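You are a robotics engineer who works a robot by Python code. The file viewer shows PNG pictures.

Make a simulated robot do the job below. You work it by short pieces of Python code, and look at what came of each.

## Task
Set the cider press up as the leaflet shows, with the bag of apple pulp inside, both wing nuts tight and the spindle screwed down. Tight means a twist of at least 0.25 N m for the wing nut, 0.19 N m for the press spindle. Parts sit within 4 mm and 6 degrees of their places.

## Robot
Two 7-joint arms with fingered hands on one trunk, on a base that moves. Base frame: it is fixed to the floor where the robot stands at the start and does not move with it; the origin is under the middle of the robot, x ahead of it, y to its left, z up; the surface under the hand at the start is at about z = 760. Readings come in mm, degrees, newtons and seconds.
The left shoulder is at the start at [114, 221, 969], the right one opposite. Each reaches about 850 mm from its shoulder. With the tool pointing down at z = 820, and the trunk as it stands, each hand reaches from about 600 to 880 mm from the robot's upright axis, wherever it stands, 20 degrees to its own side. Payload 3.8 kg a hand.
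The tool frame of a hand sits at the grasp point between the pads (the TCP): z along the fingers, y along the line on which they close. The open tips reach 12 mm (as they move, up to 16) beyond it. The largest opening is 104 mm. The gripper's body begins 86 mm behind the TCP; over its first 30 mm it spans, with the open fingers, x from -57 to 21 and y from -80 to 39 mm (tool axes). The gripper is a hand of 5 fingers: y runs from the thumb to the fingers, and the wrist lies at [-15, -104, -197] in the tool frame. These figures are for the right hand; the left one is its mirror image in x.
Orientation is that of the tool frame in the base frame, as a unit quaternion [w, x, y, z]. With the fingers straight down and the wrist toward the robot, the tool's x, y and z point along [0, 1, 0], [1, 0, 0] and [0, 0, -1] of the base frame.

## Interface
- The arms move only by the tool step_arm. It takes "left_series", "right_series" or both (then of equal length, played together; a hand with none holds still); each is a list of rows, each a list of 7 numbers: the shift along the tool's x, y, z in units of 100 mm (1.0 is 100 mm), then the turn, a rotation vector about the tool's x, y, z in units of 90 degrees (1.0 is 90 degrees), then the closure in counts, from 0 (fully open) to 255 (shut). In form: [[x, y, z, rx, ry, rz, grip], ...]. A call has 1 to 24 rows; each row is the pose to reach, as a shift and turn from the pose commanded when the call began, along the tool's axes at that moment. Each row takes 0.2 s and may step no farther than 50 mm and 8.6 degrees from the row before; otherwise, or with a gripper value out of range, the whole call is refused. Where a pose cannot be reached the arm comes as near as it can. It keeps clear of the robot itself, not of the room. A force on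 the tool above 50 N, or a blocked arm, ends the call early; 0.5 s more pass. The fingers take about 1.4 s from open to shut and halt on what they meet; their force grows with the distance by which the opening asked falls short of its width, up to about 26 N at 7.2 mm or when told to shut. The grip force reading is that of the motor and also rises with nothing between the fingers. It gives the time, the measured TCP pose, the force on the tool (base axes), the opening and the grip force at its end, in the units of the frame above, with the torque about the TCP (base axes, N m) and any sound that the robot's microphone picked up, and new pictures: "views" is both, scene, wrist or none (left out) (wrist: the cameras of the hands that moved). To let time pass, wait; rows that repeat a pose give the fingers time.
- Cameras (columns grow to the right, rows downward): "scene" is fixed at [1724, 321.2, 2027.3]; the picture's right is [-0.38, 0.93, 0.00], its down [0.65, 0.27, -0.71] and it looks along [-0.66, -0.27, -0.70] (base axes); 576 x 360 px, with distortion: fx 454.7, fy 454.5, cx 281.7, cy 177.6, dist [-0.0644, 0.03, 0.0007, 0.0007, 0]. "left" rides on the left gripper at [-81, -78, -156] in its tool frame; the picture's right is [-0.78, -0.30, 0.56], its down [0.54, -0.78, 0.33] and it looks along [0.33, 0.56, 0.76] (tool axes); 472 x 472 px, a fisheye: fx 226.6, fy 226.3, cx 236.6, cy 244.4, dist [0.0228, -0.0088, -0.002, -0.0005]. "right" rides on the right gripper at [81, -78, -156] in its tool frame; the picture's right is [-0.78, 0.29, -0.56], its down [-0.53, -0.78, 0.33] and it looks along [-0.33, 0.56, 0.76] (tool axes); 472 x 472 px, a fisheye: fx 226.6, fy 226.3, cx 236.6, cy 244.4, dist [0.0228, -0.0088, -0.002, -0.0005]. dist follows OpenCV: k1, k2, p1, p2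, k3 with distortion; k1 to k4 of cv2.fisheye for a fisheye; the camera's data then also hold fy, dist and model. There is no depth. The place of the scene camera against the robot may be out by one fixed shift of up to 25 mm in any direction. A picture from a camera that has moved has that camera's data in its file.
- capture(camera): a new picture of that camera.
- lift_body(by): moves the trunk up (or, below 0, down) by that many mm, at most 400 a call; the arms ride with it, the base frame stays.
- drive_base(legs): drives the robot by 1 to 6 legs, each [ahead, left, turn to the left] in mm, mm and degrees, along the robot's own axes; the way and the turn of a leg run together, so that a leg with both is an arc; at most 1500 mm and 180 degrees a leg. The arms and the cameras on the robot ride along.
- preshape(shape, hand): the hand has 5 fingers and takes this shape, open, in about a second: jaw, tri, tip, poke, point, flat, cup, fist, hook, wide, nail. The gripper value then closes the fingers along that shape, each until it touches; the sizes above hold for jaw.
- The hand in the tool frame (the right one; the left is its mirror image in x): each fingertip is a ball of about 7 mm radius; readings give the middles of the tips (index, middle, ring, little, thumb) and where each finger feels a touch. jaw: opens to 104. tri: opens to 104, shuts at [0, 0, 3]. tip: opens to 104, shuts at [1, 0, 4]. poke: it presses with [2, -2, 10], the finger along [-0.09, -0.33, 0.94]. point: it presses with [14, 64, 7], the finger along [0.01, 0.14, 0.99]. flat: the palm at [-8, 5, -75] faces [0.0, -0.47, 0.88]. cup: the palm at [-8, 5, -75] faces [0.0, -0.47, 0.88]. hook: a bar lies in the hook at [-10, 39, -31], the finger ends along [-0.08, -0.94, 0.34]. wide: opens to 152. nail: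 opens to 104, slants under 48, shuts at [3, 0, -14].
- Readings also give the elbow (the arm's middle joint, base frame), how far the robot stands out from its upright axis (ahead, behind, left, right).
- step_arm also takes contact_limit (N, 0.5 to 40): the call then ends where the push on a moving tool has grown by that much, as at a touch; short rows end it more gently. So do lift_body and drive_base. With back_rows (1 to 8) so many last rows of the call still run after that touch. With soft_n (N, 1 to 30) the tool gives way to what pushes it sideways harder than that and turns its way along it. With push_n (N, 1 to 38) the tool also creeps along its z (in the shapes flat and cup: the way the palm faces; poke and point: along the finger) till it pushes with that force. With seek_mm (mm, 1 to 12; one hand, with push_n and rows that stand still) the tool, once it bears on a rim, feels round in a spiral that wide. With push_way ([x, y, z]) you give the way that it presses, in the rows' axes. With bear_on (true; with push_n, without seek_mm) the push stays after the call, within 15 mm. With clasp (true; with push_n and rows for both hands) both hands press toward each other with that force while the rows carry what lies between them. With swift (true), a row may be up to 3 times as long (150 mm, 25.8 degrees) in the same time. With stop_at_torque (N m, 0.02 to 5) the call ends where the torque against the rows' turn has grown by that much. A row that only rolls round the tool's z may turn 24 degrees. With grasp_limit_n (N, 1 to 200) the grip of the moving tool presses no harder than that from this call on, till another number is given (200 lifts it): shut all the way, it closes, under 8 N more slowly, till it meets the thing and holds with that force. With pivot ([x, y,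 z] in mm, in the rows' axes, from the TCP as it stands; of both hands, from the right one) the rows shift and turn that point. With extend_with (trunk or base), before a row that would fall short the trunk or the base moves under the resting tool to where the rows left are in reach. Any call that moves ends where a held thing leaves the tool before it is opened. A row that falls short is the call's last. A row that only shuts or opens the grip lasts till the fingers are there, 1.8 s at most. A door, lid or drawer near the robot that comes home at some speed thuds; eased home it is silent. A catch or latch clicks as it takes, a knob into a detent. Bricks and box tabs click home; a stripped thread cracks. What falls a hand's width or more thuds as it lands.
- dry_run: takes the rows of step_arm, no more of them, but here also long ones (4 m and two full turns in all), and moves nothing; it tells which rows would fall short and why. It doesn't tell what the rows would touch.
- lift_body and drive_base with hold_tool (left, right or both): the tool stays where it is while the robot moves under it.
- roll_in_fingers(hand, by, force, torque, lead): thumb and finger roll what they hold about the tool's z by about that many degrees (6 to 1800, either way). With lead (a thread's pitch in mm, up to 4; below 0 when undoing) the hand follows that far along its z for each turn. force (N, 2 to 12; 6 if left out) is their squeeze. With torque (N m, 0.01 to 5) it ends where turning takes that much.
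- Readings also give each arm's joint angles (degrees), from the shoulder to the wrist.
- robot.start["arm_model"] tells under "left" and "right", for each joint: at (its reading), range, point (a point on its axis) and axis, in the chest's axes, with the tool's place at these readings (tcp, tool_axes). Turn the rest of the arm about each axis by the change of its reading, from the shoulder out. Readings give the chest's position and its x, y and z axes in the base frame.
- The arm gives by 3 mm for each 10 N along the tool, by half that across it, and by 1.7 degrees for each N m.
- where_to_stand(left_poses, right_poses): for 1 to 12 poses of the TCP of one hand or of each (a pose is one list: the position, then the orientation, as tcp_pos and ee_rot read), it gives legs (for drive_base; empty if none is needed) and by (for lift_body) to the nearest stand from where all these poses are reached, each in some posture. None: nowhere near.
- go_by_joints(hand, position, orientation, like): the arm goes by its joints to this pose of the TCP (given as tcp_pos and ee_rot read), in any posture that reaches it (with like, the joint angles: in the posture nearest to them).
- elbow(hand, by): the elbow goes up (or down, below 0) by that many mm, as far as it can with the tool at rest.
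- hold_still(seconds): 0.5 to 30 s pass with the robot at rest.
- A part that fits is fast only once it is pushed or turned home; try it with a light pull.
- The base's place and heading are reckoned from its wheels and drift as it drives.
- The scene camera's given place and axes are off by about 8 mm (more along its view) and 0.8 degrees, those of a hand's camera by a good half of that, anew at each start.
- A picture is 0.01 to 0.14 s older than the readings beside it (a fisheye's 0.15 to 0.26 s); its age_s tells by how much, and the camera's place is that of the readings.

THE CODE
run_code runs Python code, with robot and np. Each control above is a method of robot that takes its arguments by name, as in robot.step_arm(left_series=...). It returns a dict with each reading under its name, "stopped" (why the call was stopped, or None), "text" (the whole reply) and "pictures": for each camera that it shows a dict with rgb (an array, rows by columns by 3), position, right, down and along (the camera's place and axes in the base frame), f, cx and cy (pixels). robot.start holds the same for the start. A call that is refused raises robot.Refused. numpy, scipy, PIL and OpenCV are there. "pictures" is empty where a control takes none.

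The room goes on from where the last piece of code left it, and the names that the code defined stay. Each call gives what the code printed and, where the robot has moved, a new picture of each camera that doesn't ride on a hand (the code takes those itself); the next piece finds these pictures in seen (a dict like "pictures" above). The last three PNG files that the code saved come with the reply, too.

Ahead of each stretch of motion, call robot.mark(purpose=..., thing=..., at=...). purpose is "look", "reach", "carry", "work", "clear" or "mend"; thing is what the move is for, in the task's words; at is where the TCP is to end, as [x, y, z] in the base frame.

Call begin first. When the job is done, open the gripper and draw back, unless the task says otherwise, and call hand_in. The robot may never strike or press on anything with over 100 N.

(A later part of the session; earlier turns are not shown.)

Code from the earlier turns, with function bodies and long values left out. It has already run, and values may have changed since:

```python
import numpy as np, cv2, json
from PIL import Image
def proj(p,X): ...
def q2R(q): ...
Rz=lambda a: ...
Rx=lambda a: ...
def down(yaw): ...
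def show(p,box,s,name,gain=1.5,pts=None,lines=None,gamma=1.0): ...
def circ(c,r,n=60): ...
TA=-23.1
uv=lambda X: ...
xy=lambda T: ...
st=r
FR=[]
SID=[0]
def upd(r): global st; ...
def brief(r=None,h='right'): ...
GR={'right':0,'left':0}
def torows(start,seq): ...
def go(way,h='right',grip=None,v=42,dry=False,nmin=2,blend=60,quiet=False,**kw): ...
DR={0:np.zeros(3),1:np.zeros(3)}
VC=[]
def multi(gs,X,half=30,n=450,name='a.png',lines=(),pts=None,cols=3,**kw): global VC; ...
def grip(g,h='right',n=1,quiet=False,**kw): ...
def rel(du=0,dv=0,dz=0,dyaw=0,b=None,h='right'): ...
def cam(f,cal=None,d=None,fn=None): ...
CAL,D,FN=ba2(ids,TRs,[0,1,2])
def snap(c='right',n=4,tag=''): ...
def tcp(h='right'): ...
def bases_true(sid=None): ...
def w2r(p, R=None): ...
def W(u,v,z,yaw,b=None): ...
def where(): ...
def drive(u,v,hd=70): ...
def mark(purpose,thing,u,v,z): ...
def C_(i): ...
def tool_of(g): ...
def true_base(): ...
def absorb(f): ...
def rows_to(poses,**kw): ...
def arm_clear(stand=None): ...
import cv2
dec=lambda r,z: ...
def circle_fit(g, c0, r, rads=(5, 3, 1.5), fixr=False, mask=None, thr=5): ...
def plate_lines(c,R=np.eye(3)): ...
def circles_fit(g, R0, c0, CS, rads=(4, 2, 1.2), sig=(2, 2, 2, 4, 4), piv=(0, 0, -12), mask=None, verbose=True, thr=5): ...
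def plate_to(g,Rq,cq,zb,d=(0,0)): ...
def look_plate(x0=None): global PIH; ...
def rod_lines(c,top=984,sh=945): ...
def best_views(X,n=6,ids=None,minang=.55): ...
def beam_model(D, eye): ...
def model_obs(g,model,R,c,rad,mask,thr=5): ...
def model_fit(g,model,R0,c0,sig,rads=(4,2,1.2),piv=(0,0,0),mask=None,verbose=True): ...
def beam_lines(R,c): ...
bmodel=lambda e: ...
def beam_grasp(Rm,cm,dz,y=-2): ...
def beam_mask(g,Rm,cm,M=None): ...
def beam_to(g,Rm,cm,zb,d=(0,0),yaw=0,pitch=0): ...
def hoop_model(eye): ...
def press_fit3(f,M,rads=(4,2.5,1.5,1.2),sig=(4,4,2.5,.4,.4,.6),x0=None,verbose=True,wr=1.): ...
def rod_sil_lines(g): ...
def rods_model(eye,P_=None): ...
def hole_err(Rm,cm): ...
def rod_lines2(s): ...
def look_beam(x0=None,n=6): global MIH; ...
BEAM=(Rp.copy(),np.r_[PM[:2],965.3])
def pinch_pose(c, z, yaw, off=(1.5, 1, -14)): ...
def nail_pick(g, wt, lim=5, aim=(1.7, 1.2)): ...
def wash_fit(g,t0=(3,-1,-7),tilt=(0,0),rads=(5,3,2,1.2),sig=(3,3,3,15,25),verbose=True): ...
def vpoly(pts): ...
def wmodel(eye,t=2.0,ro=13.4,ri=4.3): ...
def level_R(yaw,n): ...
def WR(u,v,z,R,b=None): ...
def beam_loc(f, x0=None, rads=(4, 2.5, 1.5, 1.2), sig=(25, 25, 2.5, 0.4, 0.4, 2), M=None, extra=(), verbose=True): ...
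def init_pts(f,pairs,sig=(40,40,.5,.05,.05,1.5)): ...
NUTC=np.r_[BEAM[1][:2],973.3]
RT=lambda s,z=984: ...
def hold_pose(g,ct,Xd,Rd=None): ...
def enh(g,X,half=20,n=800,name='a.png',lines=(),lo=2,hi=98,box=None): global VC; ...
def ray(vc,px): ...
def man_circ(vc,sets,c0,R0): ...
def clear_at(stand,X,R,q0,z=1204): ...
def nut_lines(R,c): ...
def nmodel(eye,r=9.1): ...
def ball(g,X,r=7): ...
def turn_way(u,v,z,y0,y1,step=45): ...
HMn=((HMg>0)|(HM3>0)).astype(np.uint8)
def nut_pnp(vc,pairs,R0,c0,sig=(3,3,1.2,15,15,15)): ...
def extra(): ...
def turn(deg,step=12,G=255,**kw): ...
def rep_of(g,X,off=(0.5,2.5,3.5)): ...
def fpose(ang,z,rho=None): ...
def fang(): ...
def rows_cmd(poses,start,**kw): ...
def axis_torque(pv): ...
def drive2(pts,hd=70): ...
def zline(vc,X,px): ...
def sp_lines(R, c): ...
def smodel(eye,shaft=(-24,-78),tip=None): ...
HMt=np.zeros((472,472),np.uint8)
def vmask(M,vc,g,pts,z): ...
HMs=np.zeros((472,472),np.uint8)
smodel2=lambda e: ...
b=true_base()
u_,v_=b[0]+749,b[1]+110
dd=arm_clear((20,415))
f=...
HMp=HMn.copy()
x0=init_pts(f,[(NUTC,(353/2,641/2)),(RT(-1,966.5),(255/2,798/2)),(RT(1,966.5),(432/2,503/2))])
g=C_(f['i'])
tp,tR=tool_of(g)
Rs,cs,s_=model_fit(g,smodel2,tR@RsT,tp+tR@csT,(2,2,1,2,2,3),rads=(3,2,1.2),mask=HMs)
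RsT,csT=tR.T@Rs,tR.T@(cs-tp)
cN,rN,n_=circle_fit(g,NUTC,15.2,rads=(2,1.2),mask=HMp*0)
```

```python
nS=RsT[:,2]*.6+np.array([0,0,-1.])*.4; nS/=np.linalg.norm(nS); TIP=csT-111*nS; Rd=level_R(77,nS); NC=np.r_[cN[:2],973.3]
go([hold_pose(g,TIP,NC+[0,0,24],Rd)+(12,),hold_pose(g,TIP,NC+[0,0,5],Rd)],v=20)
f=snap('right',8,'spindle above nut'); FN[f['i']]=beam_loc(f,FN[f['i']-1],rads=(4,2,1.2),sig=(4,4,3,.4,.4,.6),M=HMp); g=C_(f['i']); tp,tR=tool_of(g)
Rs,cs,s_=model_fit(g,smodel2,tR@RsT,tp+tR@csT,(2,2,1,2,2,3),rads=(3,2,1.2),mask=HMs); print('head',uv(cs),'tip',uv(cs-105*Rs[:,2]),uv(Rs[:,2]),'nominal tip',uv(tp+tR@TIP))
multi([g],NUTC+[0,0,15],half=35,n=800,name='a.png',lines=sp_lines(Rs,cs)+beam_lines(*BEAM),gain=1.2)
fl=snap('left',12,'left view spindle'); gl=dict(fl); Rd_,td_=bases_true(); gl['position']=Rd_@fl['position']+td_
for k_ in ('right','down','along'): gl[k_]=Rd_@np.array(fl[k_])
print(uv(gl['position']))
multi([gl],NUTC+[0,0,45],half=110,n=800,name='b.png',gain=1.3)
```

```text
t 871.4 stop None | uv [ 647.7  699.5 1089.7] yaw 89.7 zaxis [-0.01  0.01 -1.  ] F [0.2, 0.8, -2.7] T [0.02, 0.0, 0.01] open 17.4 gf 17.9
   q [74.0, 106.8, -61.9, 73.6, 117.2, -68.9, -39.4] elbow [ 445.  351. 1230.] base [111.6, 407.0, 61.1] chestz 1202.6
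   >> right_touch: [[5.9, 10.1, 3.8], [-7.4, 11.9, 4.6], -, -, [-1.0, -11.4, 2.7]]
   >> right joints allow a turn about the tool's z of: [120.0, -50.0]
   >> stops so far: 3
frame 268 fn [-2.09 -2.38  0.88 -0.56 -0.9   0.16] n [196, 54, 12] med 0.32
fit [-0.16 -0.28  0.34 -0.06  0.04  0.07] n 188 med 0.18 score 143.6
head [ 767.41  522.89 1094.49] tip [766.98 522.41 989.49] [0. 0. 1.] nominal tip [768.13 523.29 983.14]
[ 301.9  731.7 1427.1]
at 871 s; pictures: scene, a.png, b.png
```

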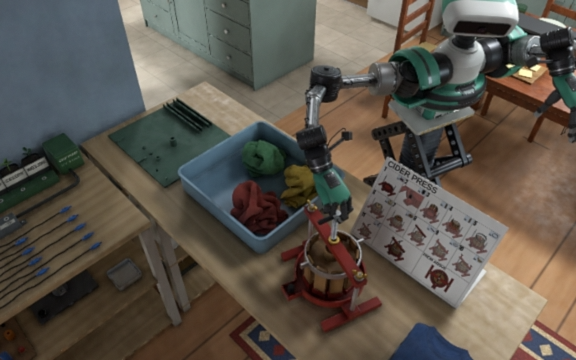

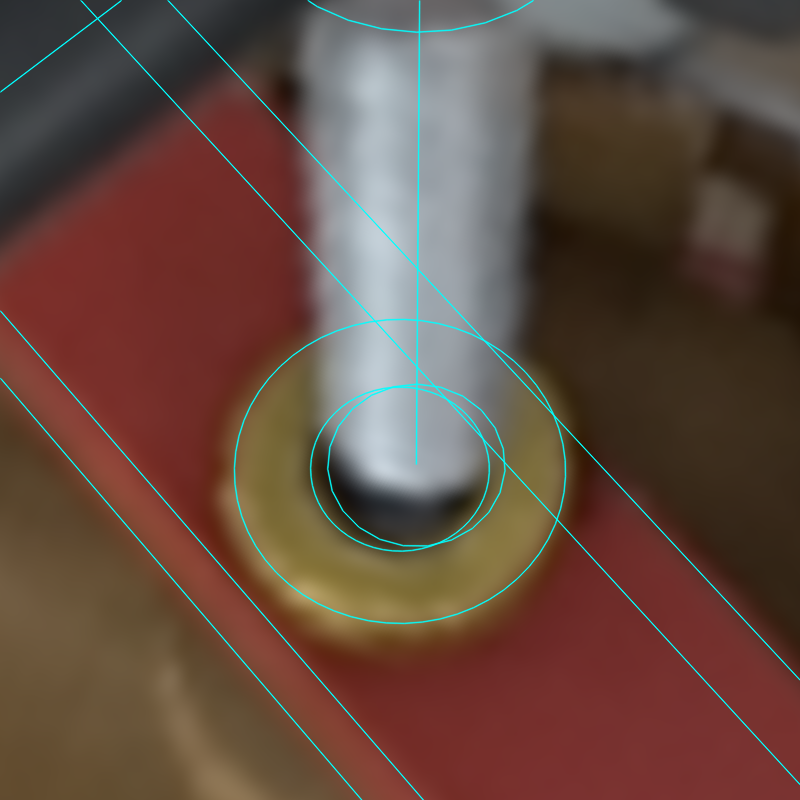

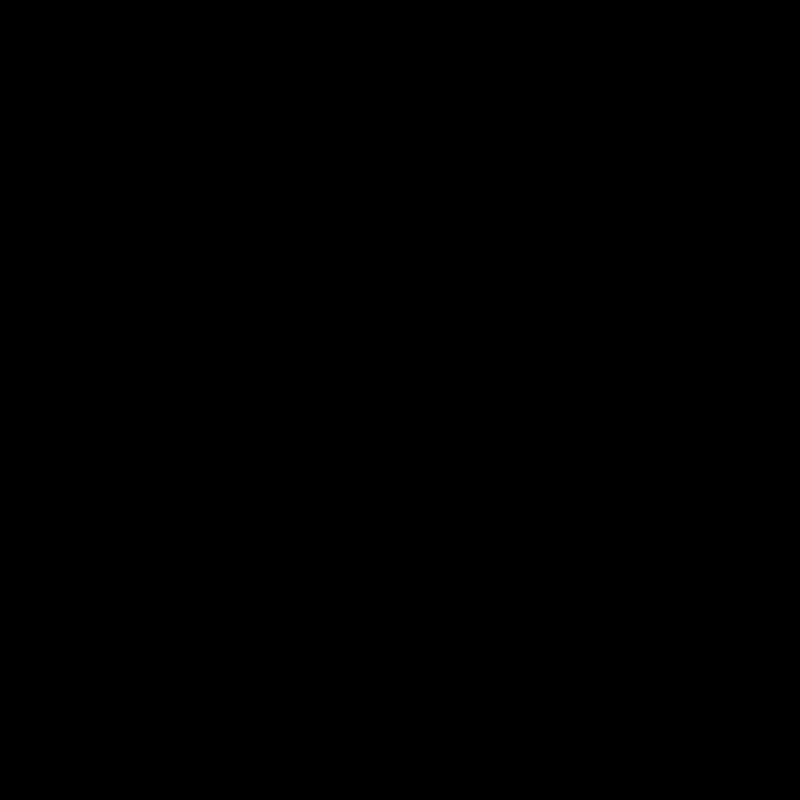

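```python
dl=w2r(xy([1.1,2.1,0]))-w2r(np.zeros(3)); p,R_=tcp()
rows_to([(p+dl*k+[0,0,-z],R_) for k,z in ((.8,3),(1,8),(1,12),(1,14))],contact_limit=3)
f=snap('right',8,'spindle at nut'); FN[f['i']]=beam_loc(f,FN[f['i']-2],rads=(4,2,1.2),sig=(4,4,3,.4,.4,.6),M=HMp); g=C_(f['i']); tp,tR=tool_of(g)
Rs,cs,s_=model_fit(g,smodel2,tR@RsT,tp+tR@csT,(2,2,1,2,2,3),rads=(3,2,1.2),mask=HMs); print('head',uv(cs),'tip',uv(cs-103*Rs[:,2]),uv(Rs[:,2]))
multi([g],NUTC,half=25,n=800,name='a.png',lines=[circ(cs-103*Rs[:,2],7.9,36),circ(NUTC,8.2,36),circ(NUTC,15.6,48)],gain=1.2); multi([g],NUTC,half=25,n=800,name='b.png',gain=1.2)
```

```text
stopped in row 4 (right hand F [-2.6, -1.1, -6.8] z 1081.4 []
frame 270 fn [-1.66 -2.22  0.17 -0.64 -0.79  0.06] n [195, 51, 14] med 0.27
fit [-1.28 -0.95 -0.27 -0.43 -0.23 -0.33] n 179 med 0.16 score 126.8
head [ 765.25  524.71 1084.98] tip [764.43 522.85 982.  ] [0.01 0.02 1.  ]
at 873 s; pictures: scene, a.png, b.png
```

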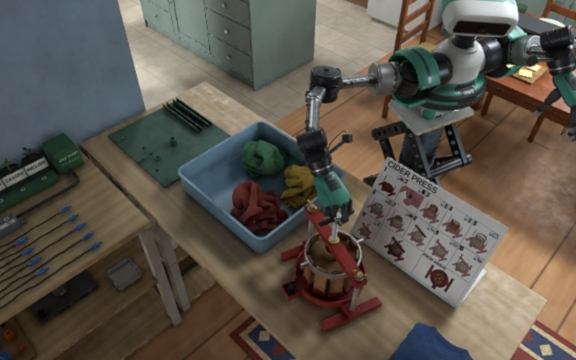

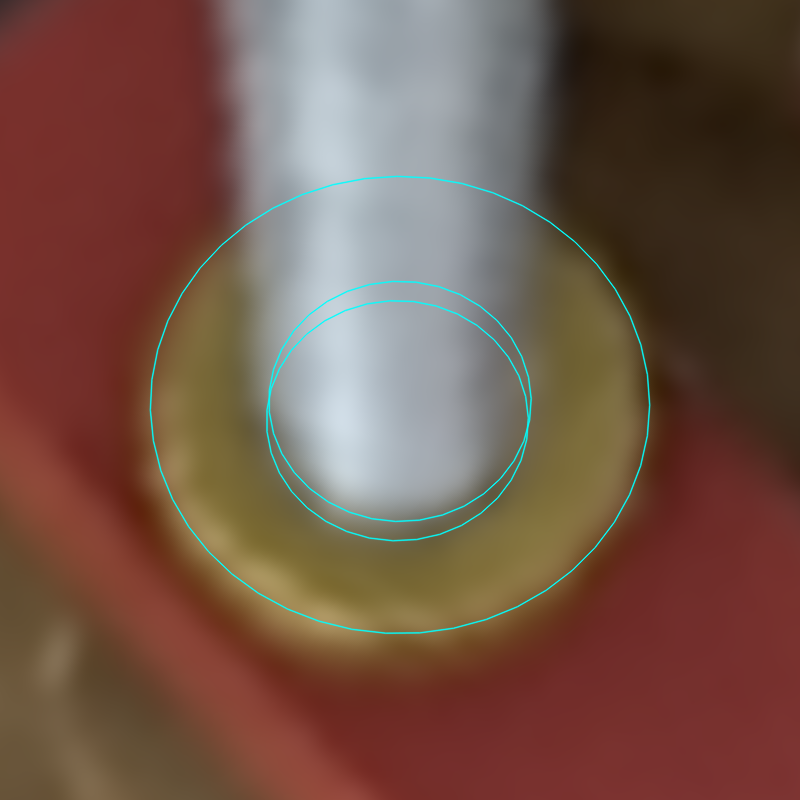

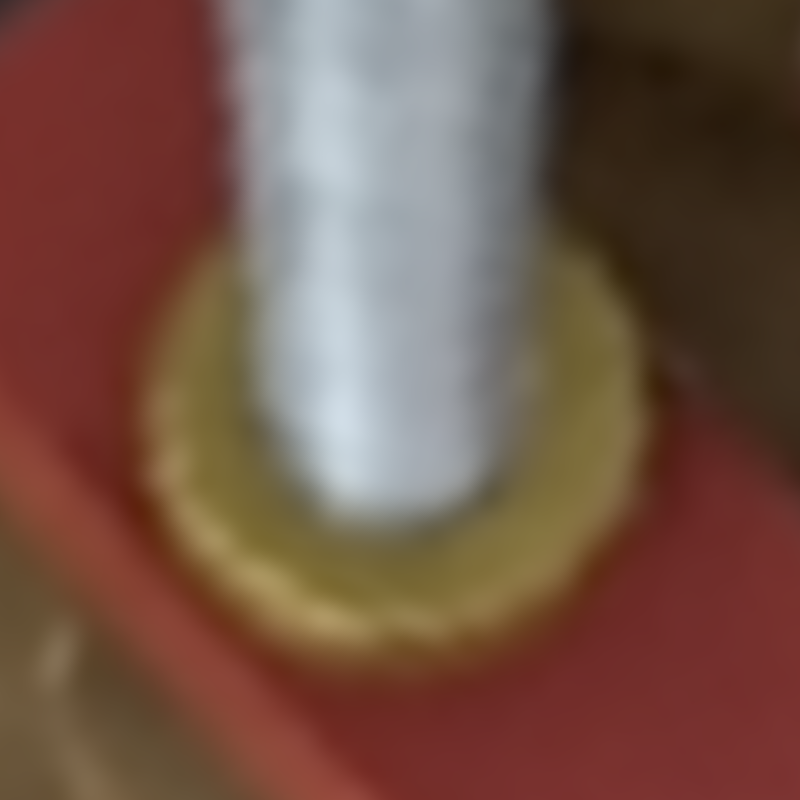

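```python
print(st['text'].split('stops so far')[1]); 
upd(robot.hold_still(seconds=0.5)); print(st['right_force'],st['right_ft_torque'],st['right_tcp_pos'],st.get('right_touch'),st['right_fingertips'])
fs=snap('scene',12,'scene spindle in'); Image.fromarray(np.clip(cv2.resize(fs['f32'][195:275,295:375],(960,960),interpolation=cv2.INTER_LANCZOS4)*1.5,0,255).astype(np.uint8)).save('c.png')
multi([C_(268),g],np.array([tool_of(C_(268))[0]+[0,0,-50],tp+[0,0,-50]]),half=55,n=700,name='a.png',gain=1.2,cols=2)
```

```text
: 3
stopped in row 4 (right hand): the force on the tool changed by as much as was asked; the commanded pose now lies on the row's line, as far along as the tool got
[-4.4, -1.8, -7.1] [0.01, 0.01, 0.03] [871.4, 391.3, 1081.5] [[6.7, 9.3, 4.5], [-7.4, 9.6, 4.1], None, None, [0.1, -12.3, 2.8]] [[7.4, 13.4, 4.1], [-8.3, 13.2, 3.8], [-25.0, -4.9, -65.1], [-38.0, -6.0, -70.2], [0.6, -17.2, 2.7]]
at 873 s; pictures: scene, c.png, a.png
```

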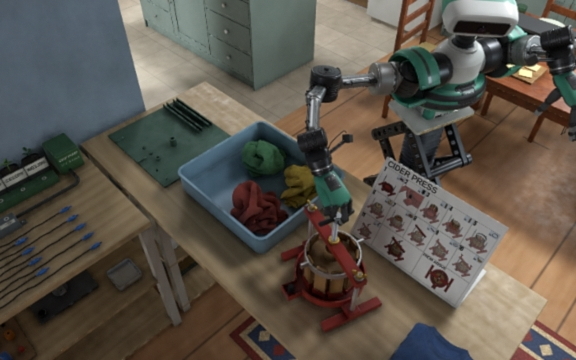

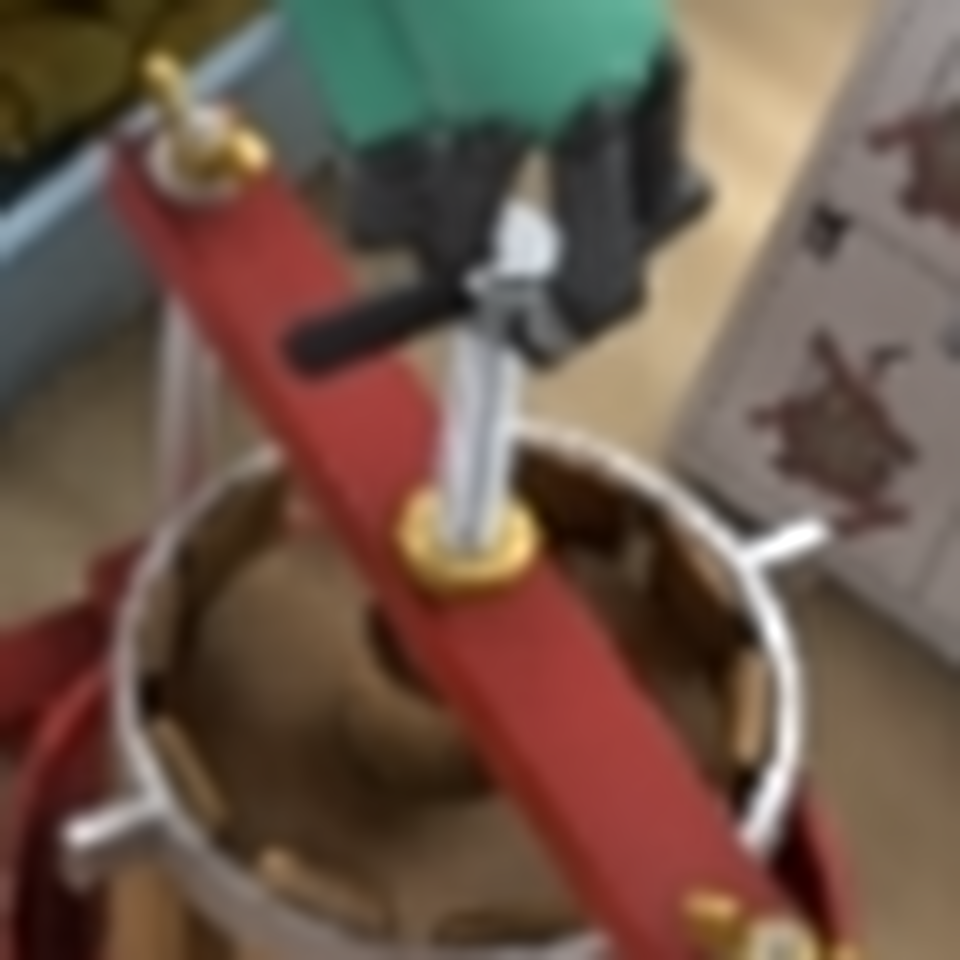

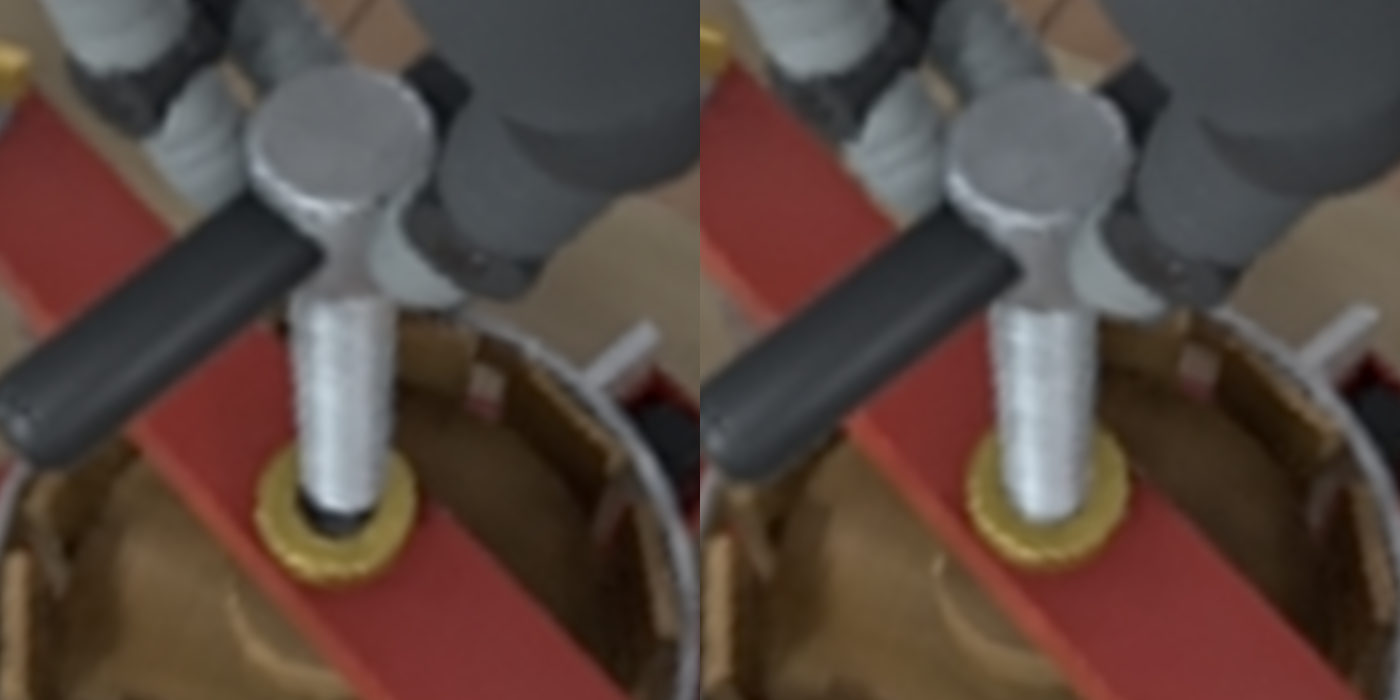

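```python
mark('work','press spindle',769,525,1045)
z1=st['right_tcp_pos'][2]; p1=np.array(st['right_tcp_pos'])
upd(robot.step_arm(right_series=[[0,0,0,0,0,0,255]]*4,push_n=2,soft_n=2,bear_on=True)); brief(); print('dz',round(st['right_tcp_pos'][2]-z1,2),'dxy',(np.array(st['right_tcp_pos'])-p1)[:2].round(1),st['right_fingertips'])
if abs(st['right_tcp_pos'][2]-z1)<4.5:
    z1=st['right_tcp_pos'][2]; p1=np.array(st['right_tcp_pos'])
    turn(100,step=10,push_n=2,soft_n=2,stop_at_torque=.15,pivot=[0,-.3,0],bear_on=True); brief(); print('dz',round(st['right_tcp_pos'][2]-z1,2),'dxy',(np.array(st['right_tcp_pos'])-p1)[:2].round(1),st['right_fingertips']); arm_clear()
f=snap('right',8,'spindle turned'); FN[f['i']]=beam_loc(f,FN[270],rads=(7,4,2,1.2),sig=(6,6,3,.5,.5,.8),M=HMp); g=C_(f['i']); tp,tR=tool_of(g)
Rs,cs,s_=model_fit(g,smodel2,tR@RsT,tp+tR@csT,(2,2,1,2,2,8),rads=(5,3,2,1.2),mask=HMs); print('head',uv(cs),uv(Rs[:,2]),'handle',np.degrees(np.arctan2(Rs[1,0],Rs[0,0]))-TA)
multi([g],tp+[0,0,-50],half=60,n=800,name='a.png',gain=1.2,lines=sp_lines(Rs,cs)+[circ(NUTC,15.6,48)])
```

```text
t 874.1 stop None | uv [ 647.   700.1 1080. ] yaw 89.6 zaxis [-0.01  0.02 -1.  ] F [-2.2, -1.4, 1.0] T [-0.01, 0.03, 0.0] open 16.4 gf 17.8
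   q [73.9, 106.9, -63.7, 74.2, 118.2, -66.9, -40.0] elbow [ 442.  351. 1228.] base [111.6, 407.0, 61.1] chestz 1201.6
   >> right_touch: [[5.8, 10.7, 4.2], [-7.9, 9.6, 3.1], -, -, [0.2, -12.1, 3.1]]
   >> right joints allow a turn about the tool's z of: [120.0, -50.0]
   >> stops so far: 3
dz -1.5 dxy [-1.6 -1.2] [[7.4, 13.4, 4.1], [-8.3, 13.2, 3.8], [-25.0, -4.9, -65.1], [-38.0, -6.0, -70.2], [0.6, -16.0, 1.7]]
t 876.6 stop None | uv [ 646.7  702.4 1078.9] yaw -10.6 zaxis [ 0.    0.02 -1.  ] F [1.4, 2.7, 0.3] T [-0.01, -0.02, 0.01] open 16.4 gf 18.4
   q [42.8, 104.4, -35.4, 92.7, 64.8, -90.3, 88.6] elbow [ 447.  387. 1255.] base [111.6, 407.0, 61.1] chestz 1201.6
   >> right_touch: [[5.4, 9.5, 4.3], [-7.9, 10.1, 4.2], -, -, [0.3, -10.3, 1.7]]
   >> right joints allow a turn about the tool's z of: [20.0, -150.0]
   >> stops so far: 3
dz -1.1 dxy [0.6 2.3] [[7.4, 13.4, 4.1], [-8.5, 14.5, 4.1], [-25.0, -4.9, -65.1], [-38.0, -6.0, -70.2], [0.6, -16.0, 1.7]]
elbow [ 499.  266. 1258.] to leaflet 243 lowest over table 1235
frame 272 fn [-1.76  2.75  0.74 -0.32  0.26  1.45] n [137, 49, 12] med 0.36
fit [-0.93 -0.96 -0.09  1.19 -0.86 -0.1 ] n 191 med 0.17 score 129.4
head [ 767.66  530.3  1081.59] [-0.   -0.01  1.  ] handle -115.43406200807416
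at 877 s; pictures: scene, a.png
```

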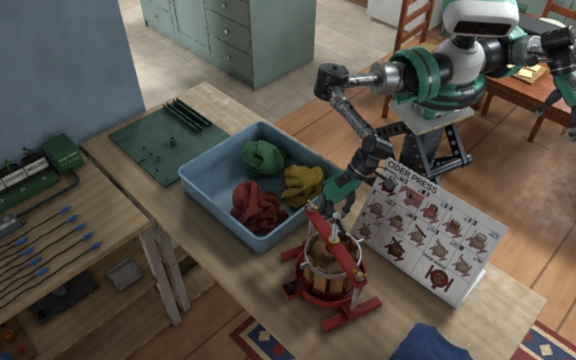

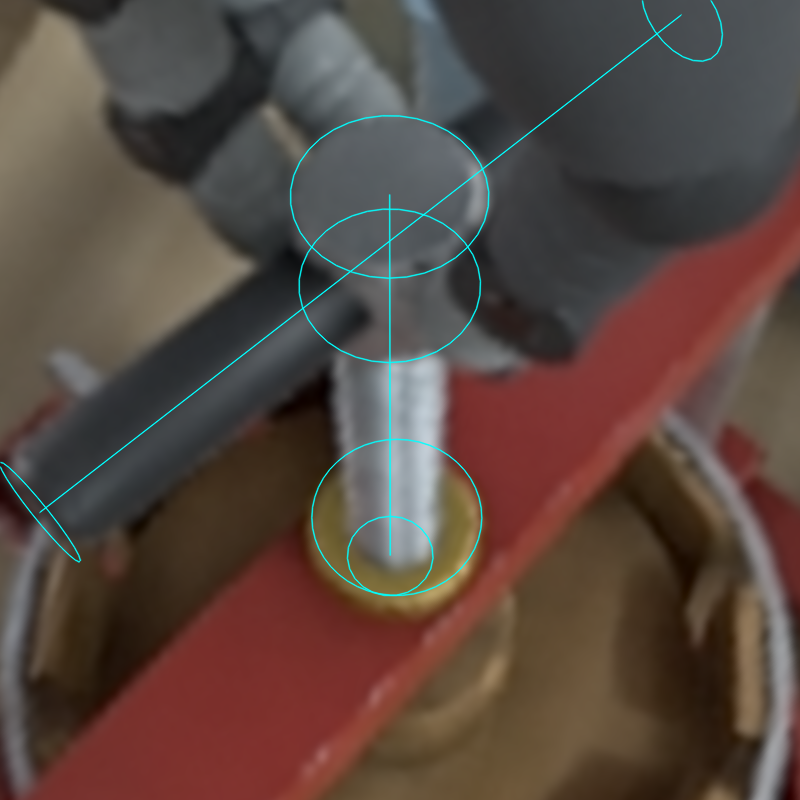

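```python
p,R_=tcp(); AX=p+R_@[-.3,-.6,0]; ZT=p[2]+5.3; print(AX,ZT)
grip(160,quiet=True); print(st['right_force'],st.get('right_touch')); extra()
f=snap('right',8,'spindle released'); FN[f['i']]=beam_loc(f,FN[f['i']-1],rads=(5,3,2,1.2),sig=(6,6,3,.5,.5,.8),M=HMp); g=C_(f['i']); tp,tR=tool_of(g)
Rs,cs,s_=model_fit(g,smodel2,Rs,cs,(3,3,1,2,2,5),rads=(5,3,2,1.2),mask=HMt); print('head',uv(cs),uv(Rs[:,2]),'handle',np.degrees(np.arctan2(Rs[1,0],Rs[0,0]))-TA,rep_of(g,cs))
multi([g],tp+[0,0,-50],half=60,n=700,name='a.png',gain=1.2,lines=sp_lines(Rs,cs)+[circ(NUTC,15.6,48)])
```

```text
[ 871.88  393.82 1078.48] 1083.7836093949272
[-0.3, 0.6, -0.3] None
["right joints allow a turn about the tool's z of: [20.0, -150.0]", 'stops so far: 3']
frame 273 fn [ 2.14  5.16  0.18 -0.6   0.11 -0.07] n [146, 47, 14] med 0.23
fit [ 0.38  0.84  0.11 -0.89  0.97 -1.13] n 221 med 0.18 score 153.1
head [ 768.26  529.59 1081.7 ] [ 0.   -0.03  1.  ] handle -116.57235530073737 [ 870.5   392.18 1083.93]
at 879 s; pictures: scene, a.png
```

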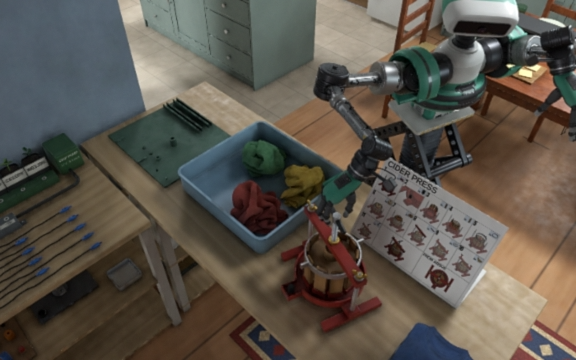

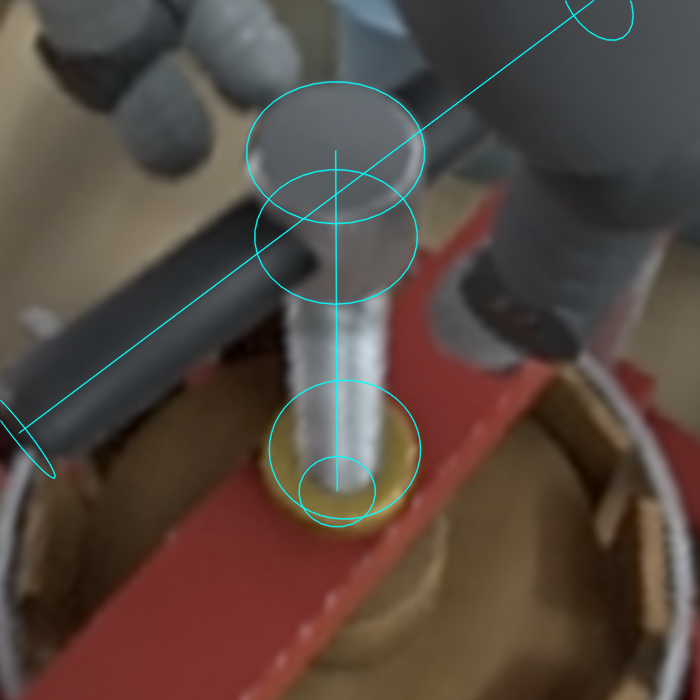

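```python
go([rel(0,0,30,0,8),rel(-8,0,42,5)],v=22,quiet=True)
upd(robot.preshape(shape='point',hand='right')); GR['right']=0; brief(); print(st['right_fingertips'])
AXs=np.array([871.2,393.0]); RHO=30; PB=np.array(st['right_fingertips'][0]); Rk=w2r(np.zeros(3),down(TA-8))[1]@Rx(12); a0=-25
poses=[fpose(a0,1105),fpose(a0,1070)]+[fpose(a0-45*k,1070-4*k) for k in range(1,11)]
r=robot.dry_run(right_series=torows(tcp(),[(p[0],p[1],0) for p in poses])); print(r['text'].split('\nright fingertips')[0]); print(fang())
f=snap('right',6,'point above'); g=cam(f,fn=FN[f['i']-1]); show(g,(0,0,472,472),2,'b.png',gain=1.3);
```

```text
t 881.8 stop None | uv [ 638.5  700.8 1115.7] yaw -5.5 zaxis [-0.01  0.02 -1.  ] F [-0.6, 0.3, -1.1] T [-0.03, 0.03, 0.01] open 0.0 gf 0.1
   q [44.9, 106.4, -32.6, 93.7, 66.9, -91.5, 81.9] elbow [ 443.  381. 1259.] base [111.6, 407.0, 61.1] chestz 1202.1
   >> stops so far: 3
[[14.0, 65.1, -1.2], [-8.8, -8.0, -56.1], [-25.2, -11.4, -57.4], [-38.0, -11.1, -62.1], [18.8, 31.8, -26.6]]
every row is in reach
(-17.9, 57.7, 1116.7)
at 882 s; pictures: scene, b.png
```

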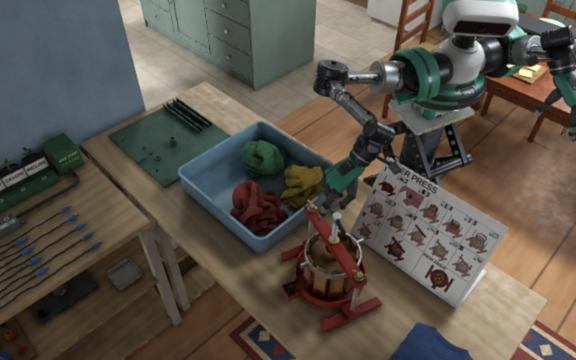

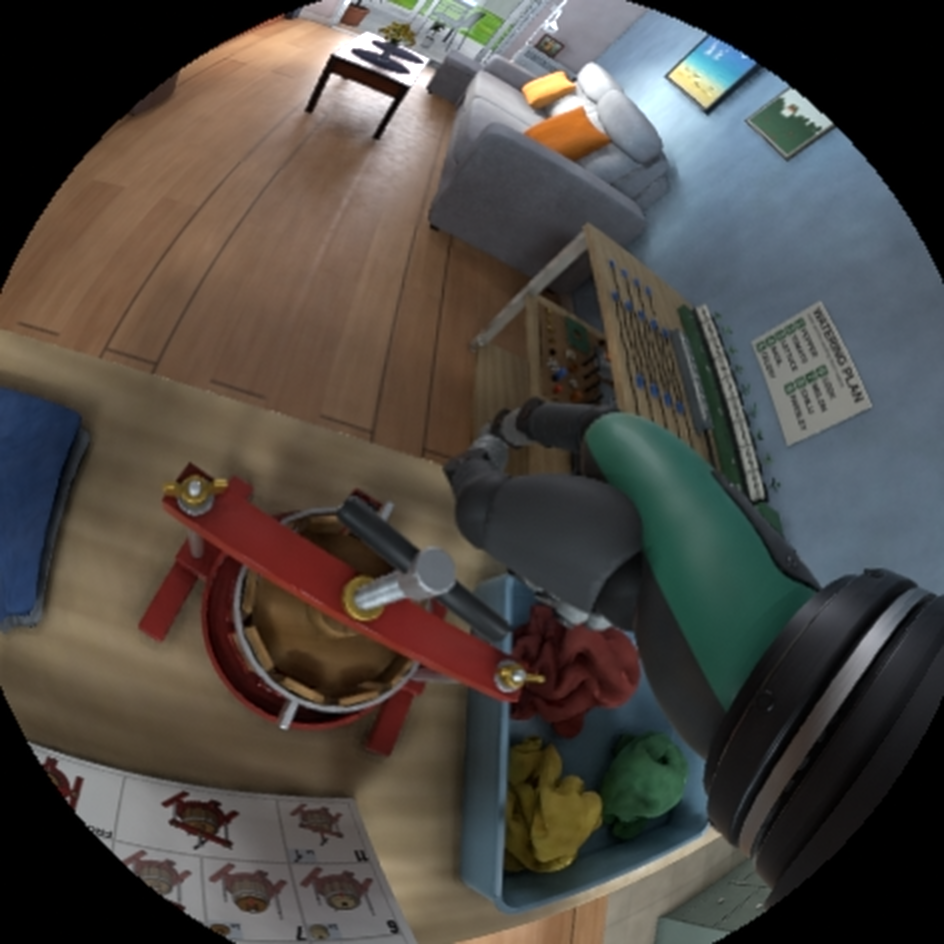

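```python
CMD=tcp(); 
go([fpose(a0,1100,38)+(10,),fpose(a0-12,1071)],v=22,quiet=True); CMD=fpose(a0-12,1071); alast=a0-12; print(fang(),st.get('right_touch'),st['right_force'])
def spin(n_,step,z0,pitch,**kw):
    global CMD,alast
    angs=alast-step*np.arange(1,n_+1); poses=[fpose(a,z0+(a-alast)/360*pitch) for a in angs]
    r=rows_cmd(poses,CMD,**kw); print('aim',angs[-1],round(angs[-1]%360),round(z0+(angs[-1]-alast)/360*pitch,1),'finger',fang(),st.get('right_touch'),st['right_fingertips'][0])
    if not r['stopped']: CMD=poses[-1]; alast=angs[-1]
    return r
def look_sp(tag,ang=None,dz=0):
    global f,g,Rs,cs
    f=snap('right',8,tag); FN[f['i']]=beam_loc(f,FNP,rads=(6,3,2,1.2),sig=(6,6,3,.5,.5,.8),M=HMq); g=C_(f['i'])
    multi([g],np.r_[NUTC[:2],1020],half=80,n=800,name='a.png',gain=1.3,lines=beam_lines(*BEAM))
HMq=np.zeros((472,472),np.uint8); cv2.fillPoly(HMq,[np.array([(220,228),(250,195),(310,200),(472,290),(472,472),(370,440),(315,320),(255,305),(228,272)])],1); FNP=FN[273].copy()
spin(24,27,1071,3)
look_sp('spindle spin 1')
```

```text
(-42.2, 27.3, 1071.2) None [-0.3, 0.0, -0.2]
    None F [0.6, 1.4, 0.2] []
aim -685 35 1065.6 finger (41.8, 31.2, 1065.6) [[11.2, 69.8, 4.8], None, None, None, None] [15.7, 62.5, 0.1]
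frame 275 fn [-0.89  0.72  2.26 -0.49 -0.17  0.11] n [260, 57, 71] med 0.24
at 889 s; pictures: scene, a.png
```

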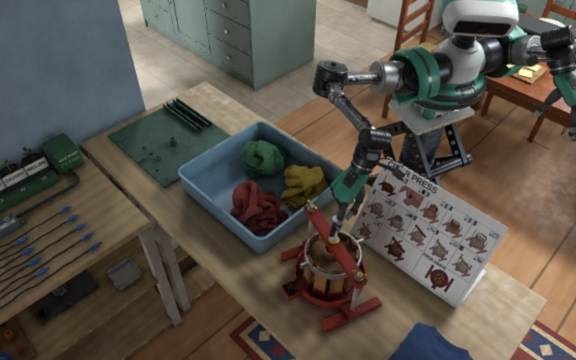

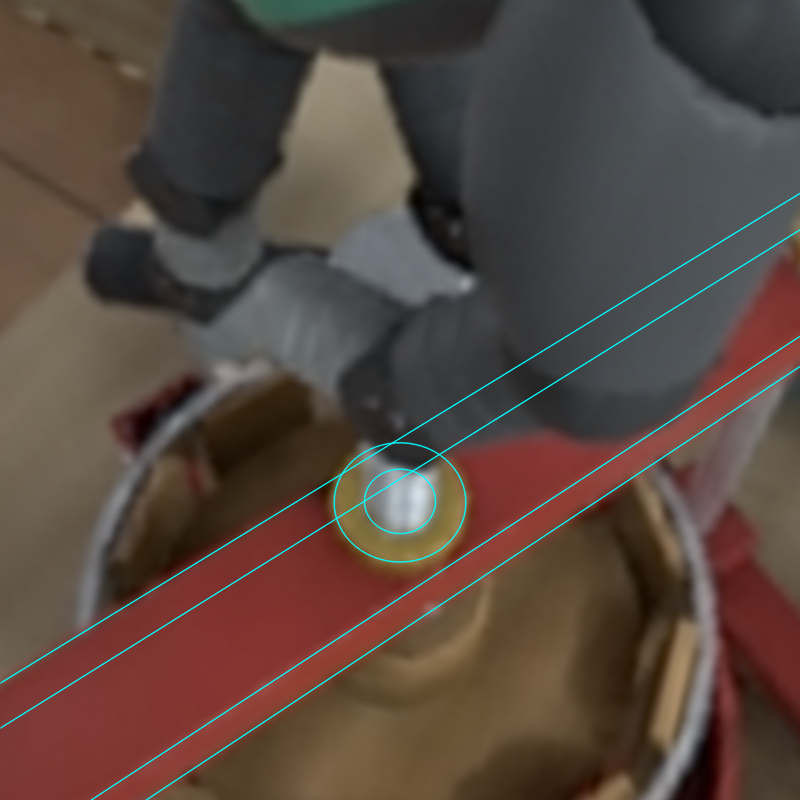

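```python
print('head top z',zline(VC[0],NUTC+0,(400,266)) if False else [ (z,proj(VC[0],np.array([np.r_[NUTC[:2],z]])).round().tolist()) for z in (1060,1065,1070,1075,1080)])
multi([g],np.r_[NUTC[:2],1065],half=50,n=800,name='a.png',gain=1.5,lines=[circ(np.r_[NUTC[:2],z],12,36) for z in (1068,1076)])
fs=snap('scene',12,'scene spin 1'); fs0=FR[271]
Image.fromarray(np.hstack([np.clip(cv2.resize(x['f32'][195:255,310:365],(660,720),interpolation=cv2.INTER_LANCZOS4)*1.6,0,255).astype(np.uint8) for x in (fs0,fs)])).save('c.png'); print(fs0['tag'])
```

```text
head top z [(1060, [[399.0, 285.0]]), (1065, [[399.0, 268.0]]), (1070, [[399.0, 251.0]]), (1075, [[399.0, 232.0]]), (1080, [[399.0, 213.0]])]
scene spindle in
at 889 s; pictures: a.png, c.png
```

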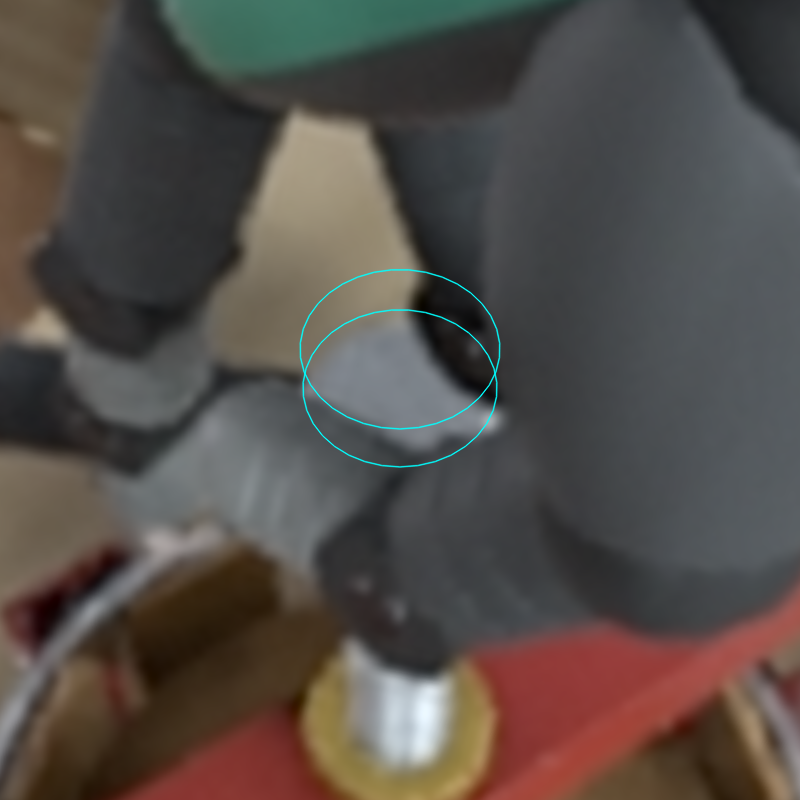

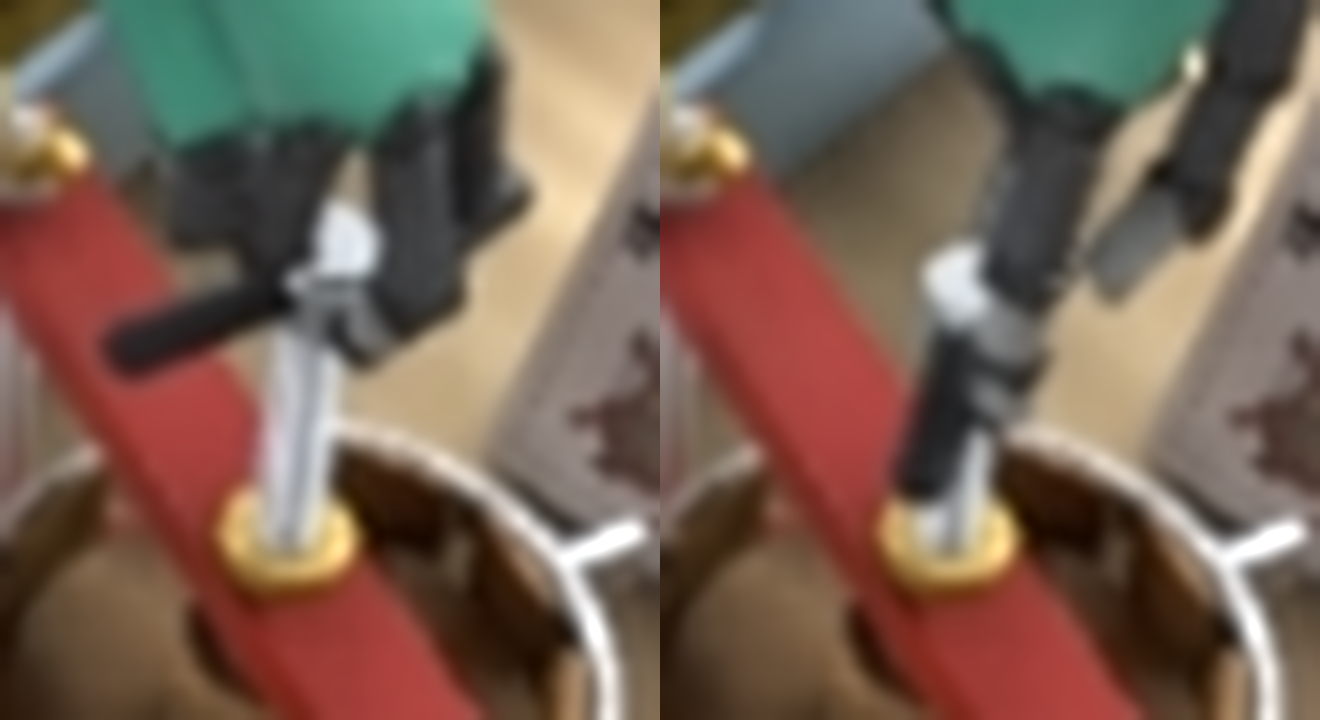

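```python
angs=alast-np.r_[12,32,np.arange(58,545,27)]; zs=1056.5+(angs-alast)/360*8.5+np.r_[5,1.5,np.zeros(len(angs)-2)]
poses=[fpose(a,z) for a,z in zip(angs,zs)]
r=rows_cmd(poses,CMD); CMD=poses[-1]; alast=angs[-1]; ZF=zs[-1]; print('aim',alast,alast%360,ZF,'finger',fang(),st.get('right_touch'),st['right_fingertips'][0])
FNP=FN[275].copy(); look_sp('spindle spin 2')
multi([g],np.r_[NUTC[:2],1020],half=80,n=900,name='a.png',gain=1.4,lines=[circ(np.r_[NUTC[:2],z],12,36) for z in (1055,)]+beam_lines(*BEAM))
```

```text
None F [1.3, -0.5, -0.2] []
aim -1229 211 1043.6555555555556 finger (-151.5, 32.0, 1042.6) [[18.8, 59.7, -3.4], None, None, None, None] [13.7, 63.5, 1.2]
frame 277 fn [-0.13  0.    1.67 -0.32  0.28  0.08] n [172, 63, 45] med 0.24
at 894 s; pictures: scene, a.png
```

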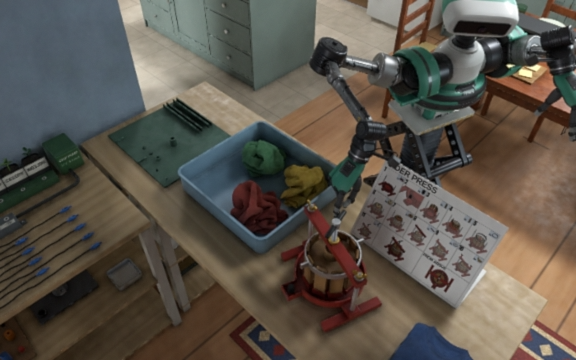

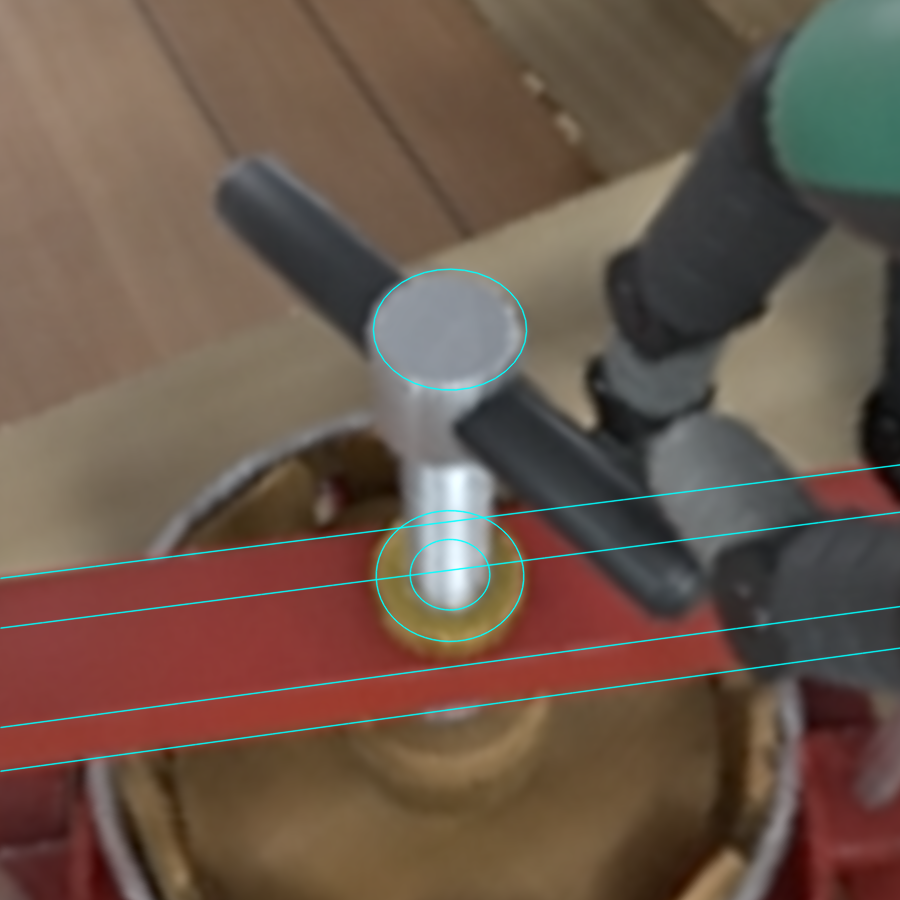

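```python
RHO=32
r=spin(22,20,ZF,8.5,contact_limit=4.5); print(st['stopped']); extra()
FNP=FN[277].copy(); look_sp('spindle spin 3')
multi([g],np.r_[NUTC[:2],1010],half=80,n=900,name='a.png',gain=1.4,lines=[circ(np.r_[NUTC[:2],z],12,36) for z in (1045,)]+beam_lines(*BEAM)); print(fang())
```

```text
stopped in row 11 (right hand): the force on the tool change F [-0.2, 3.0, 0.7] []
aim -1669 131 1033.3 finger (11.5, 32.1, 1041.4) [[8.8, 64.0, -0.1], None, None, None, None] [14.5, 63.2, 0.0]
stopped in row 11 (right hand): the force on the tool changed by as much as was asked; the commanded pose now lies on the row's line, as far along as the tool got
["right joints allow a turn about the tool's z of: [30.0, -130.0]", 'stops so far: 3', "stopped in row 11 (right hand): the force on the tool changed by as much as was asked; the commanded pose now lies on the row's line, as far along as the tool got"]
frame 278 fn [-0.67  1.24  1.37 -0.62 -0.34  0.18] n [264, 59, 60] med 0.27
(13.9, 31.8, 1041.0)
at 899 s; pictures: scene, a.png
```

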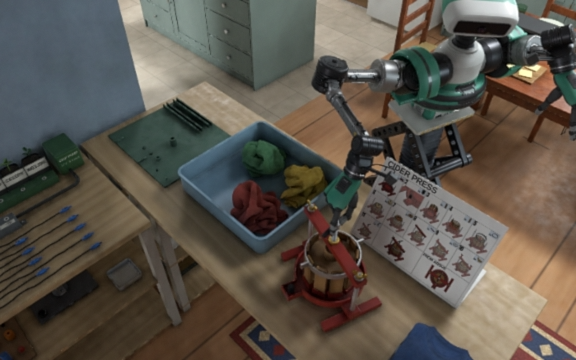

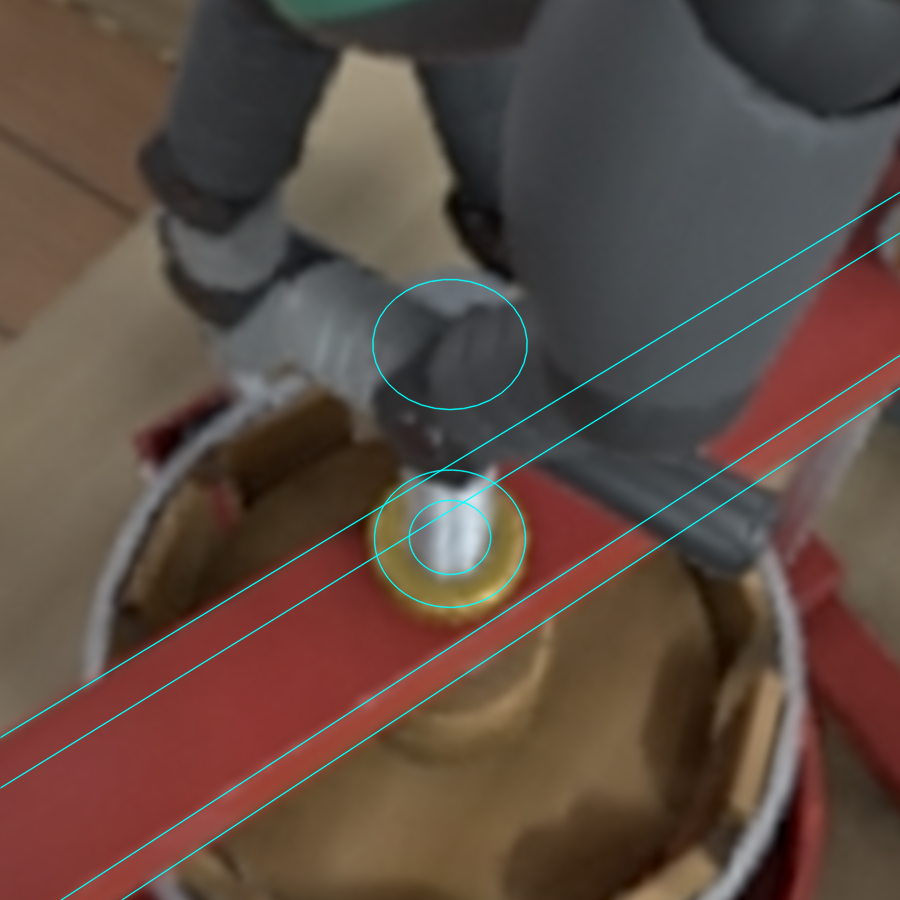

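```python
def sp_torque():
    p,R_=np.array(st['right_tcp_pos']),q2R(st['right_ee_rot']); t=st.get('right_touch'); F=np.array(st['right_force']); Tq=np.array(st['right_ft_torque'])
    X=p+R_@np.array(t[0] if t and t[0] else st['right_fingertips'][0]); r1=(X-np.r_[AXs,X[2]])/1000; r2=(p-np.r_[AXs,p[2]])/1000
    return 'by finger force',round(float(np.cross(r1,F)[2]),3),'by wrist sensor',round(float(Tq[2]+np.cross(r2,F)[2]),3)
def hpose(ha,s,z):
    return fpose(ha+np.degrees(np.arctan2(13,s)),z,np.hypot(s,13))
a1,r1,z1=fang(); HA=a1-np.degrees(np.arcsin(13/r1)); print(HA)
CMD=tcp()
poses=[hpose(HA,35,1038.5),hpose(HA-2,41,1037)]+[hpose(HA-k,42,1036.5-k/360*8.5) for k in (8,16,24,32,40,40,40,40)]
r=rows_cmd(poses,CMD,contact_limit=5); print(st['stopped'],fang(),st.get('right_touch'),st['right_fingertips'][0],sp_torque()); extra()
if not r['stopped']: CMD=poses[-1]; HA-=40
```

```text
-10.229790824521904
    stopped in row 5 (right hand): the force on the tool changed F [-0.4, 4.3, -1.4] []
stopped in row 5 (right hand): the force on the tool changed by as much as was asked; the commanded pose now lies on the row's line, as far along as the tool got (-1.6, 42.4, 1041.7) [[7.8, 64.9, -1.1], None, None, None, None] [13.1, 65.1, -0.6] ('by finger force', 0.172, 'by wrist sensor', 0.106)
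["right joints allow a turn about the tool's z of: [30.0, -130.0]", 'stops so far: 3', "stopped in row 5 (right hand): the force on the tool changed by as much as was asked; the commanded pose now lies on the row's line, as far along as the tool got"]
at 901 s; pictures: scene
```

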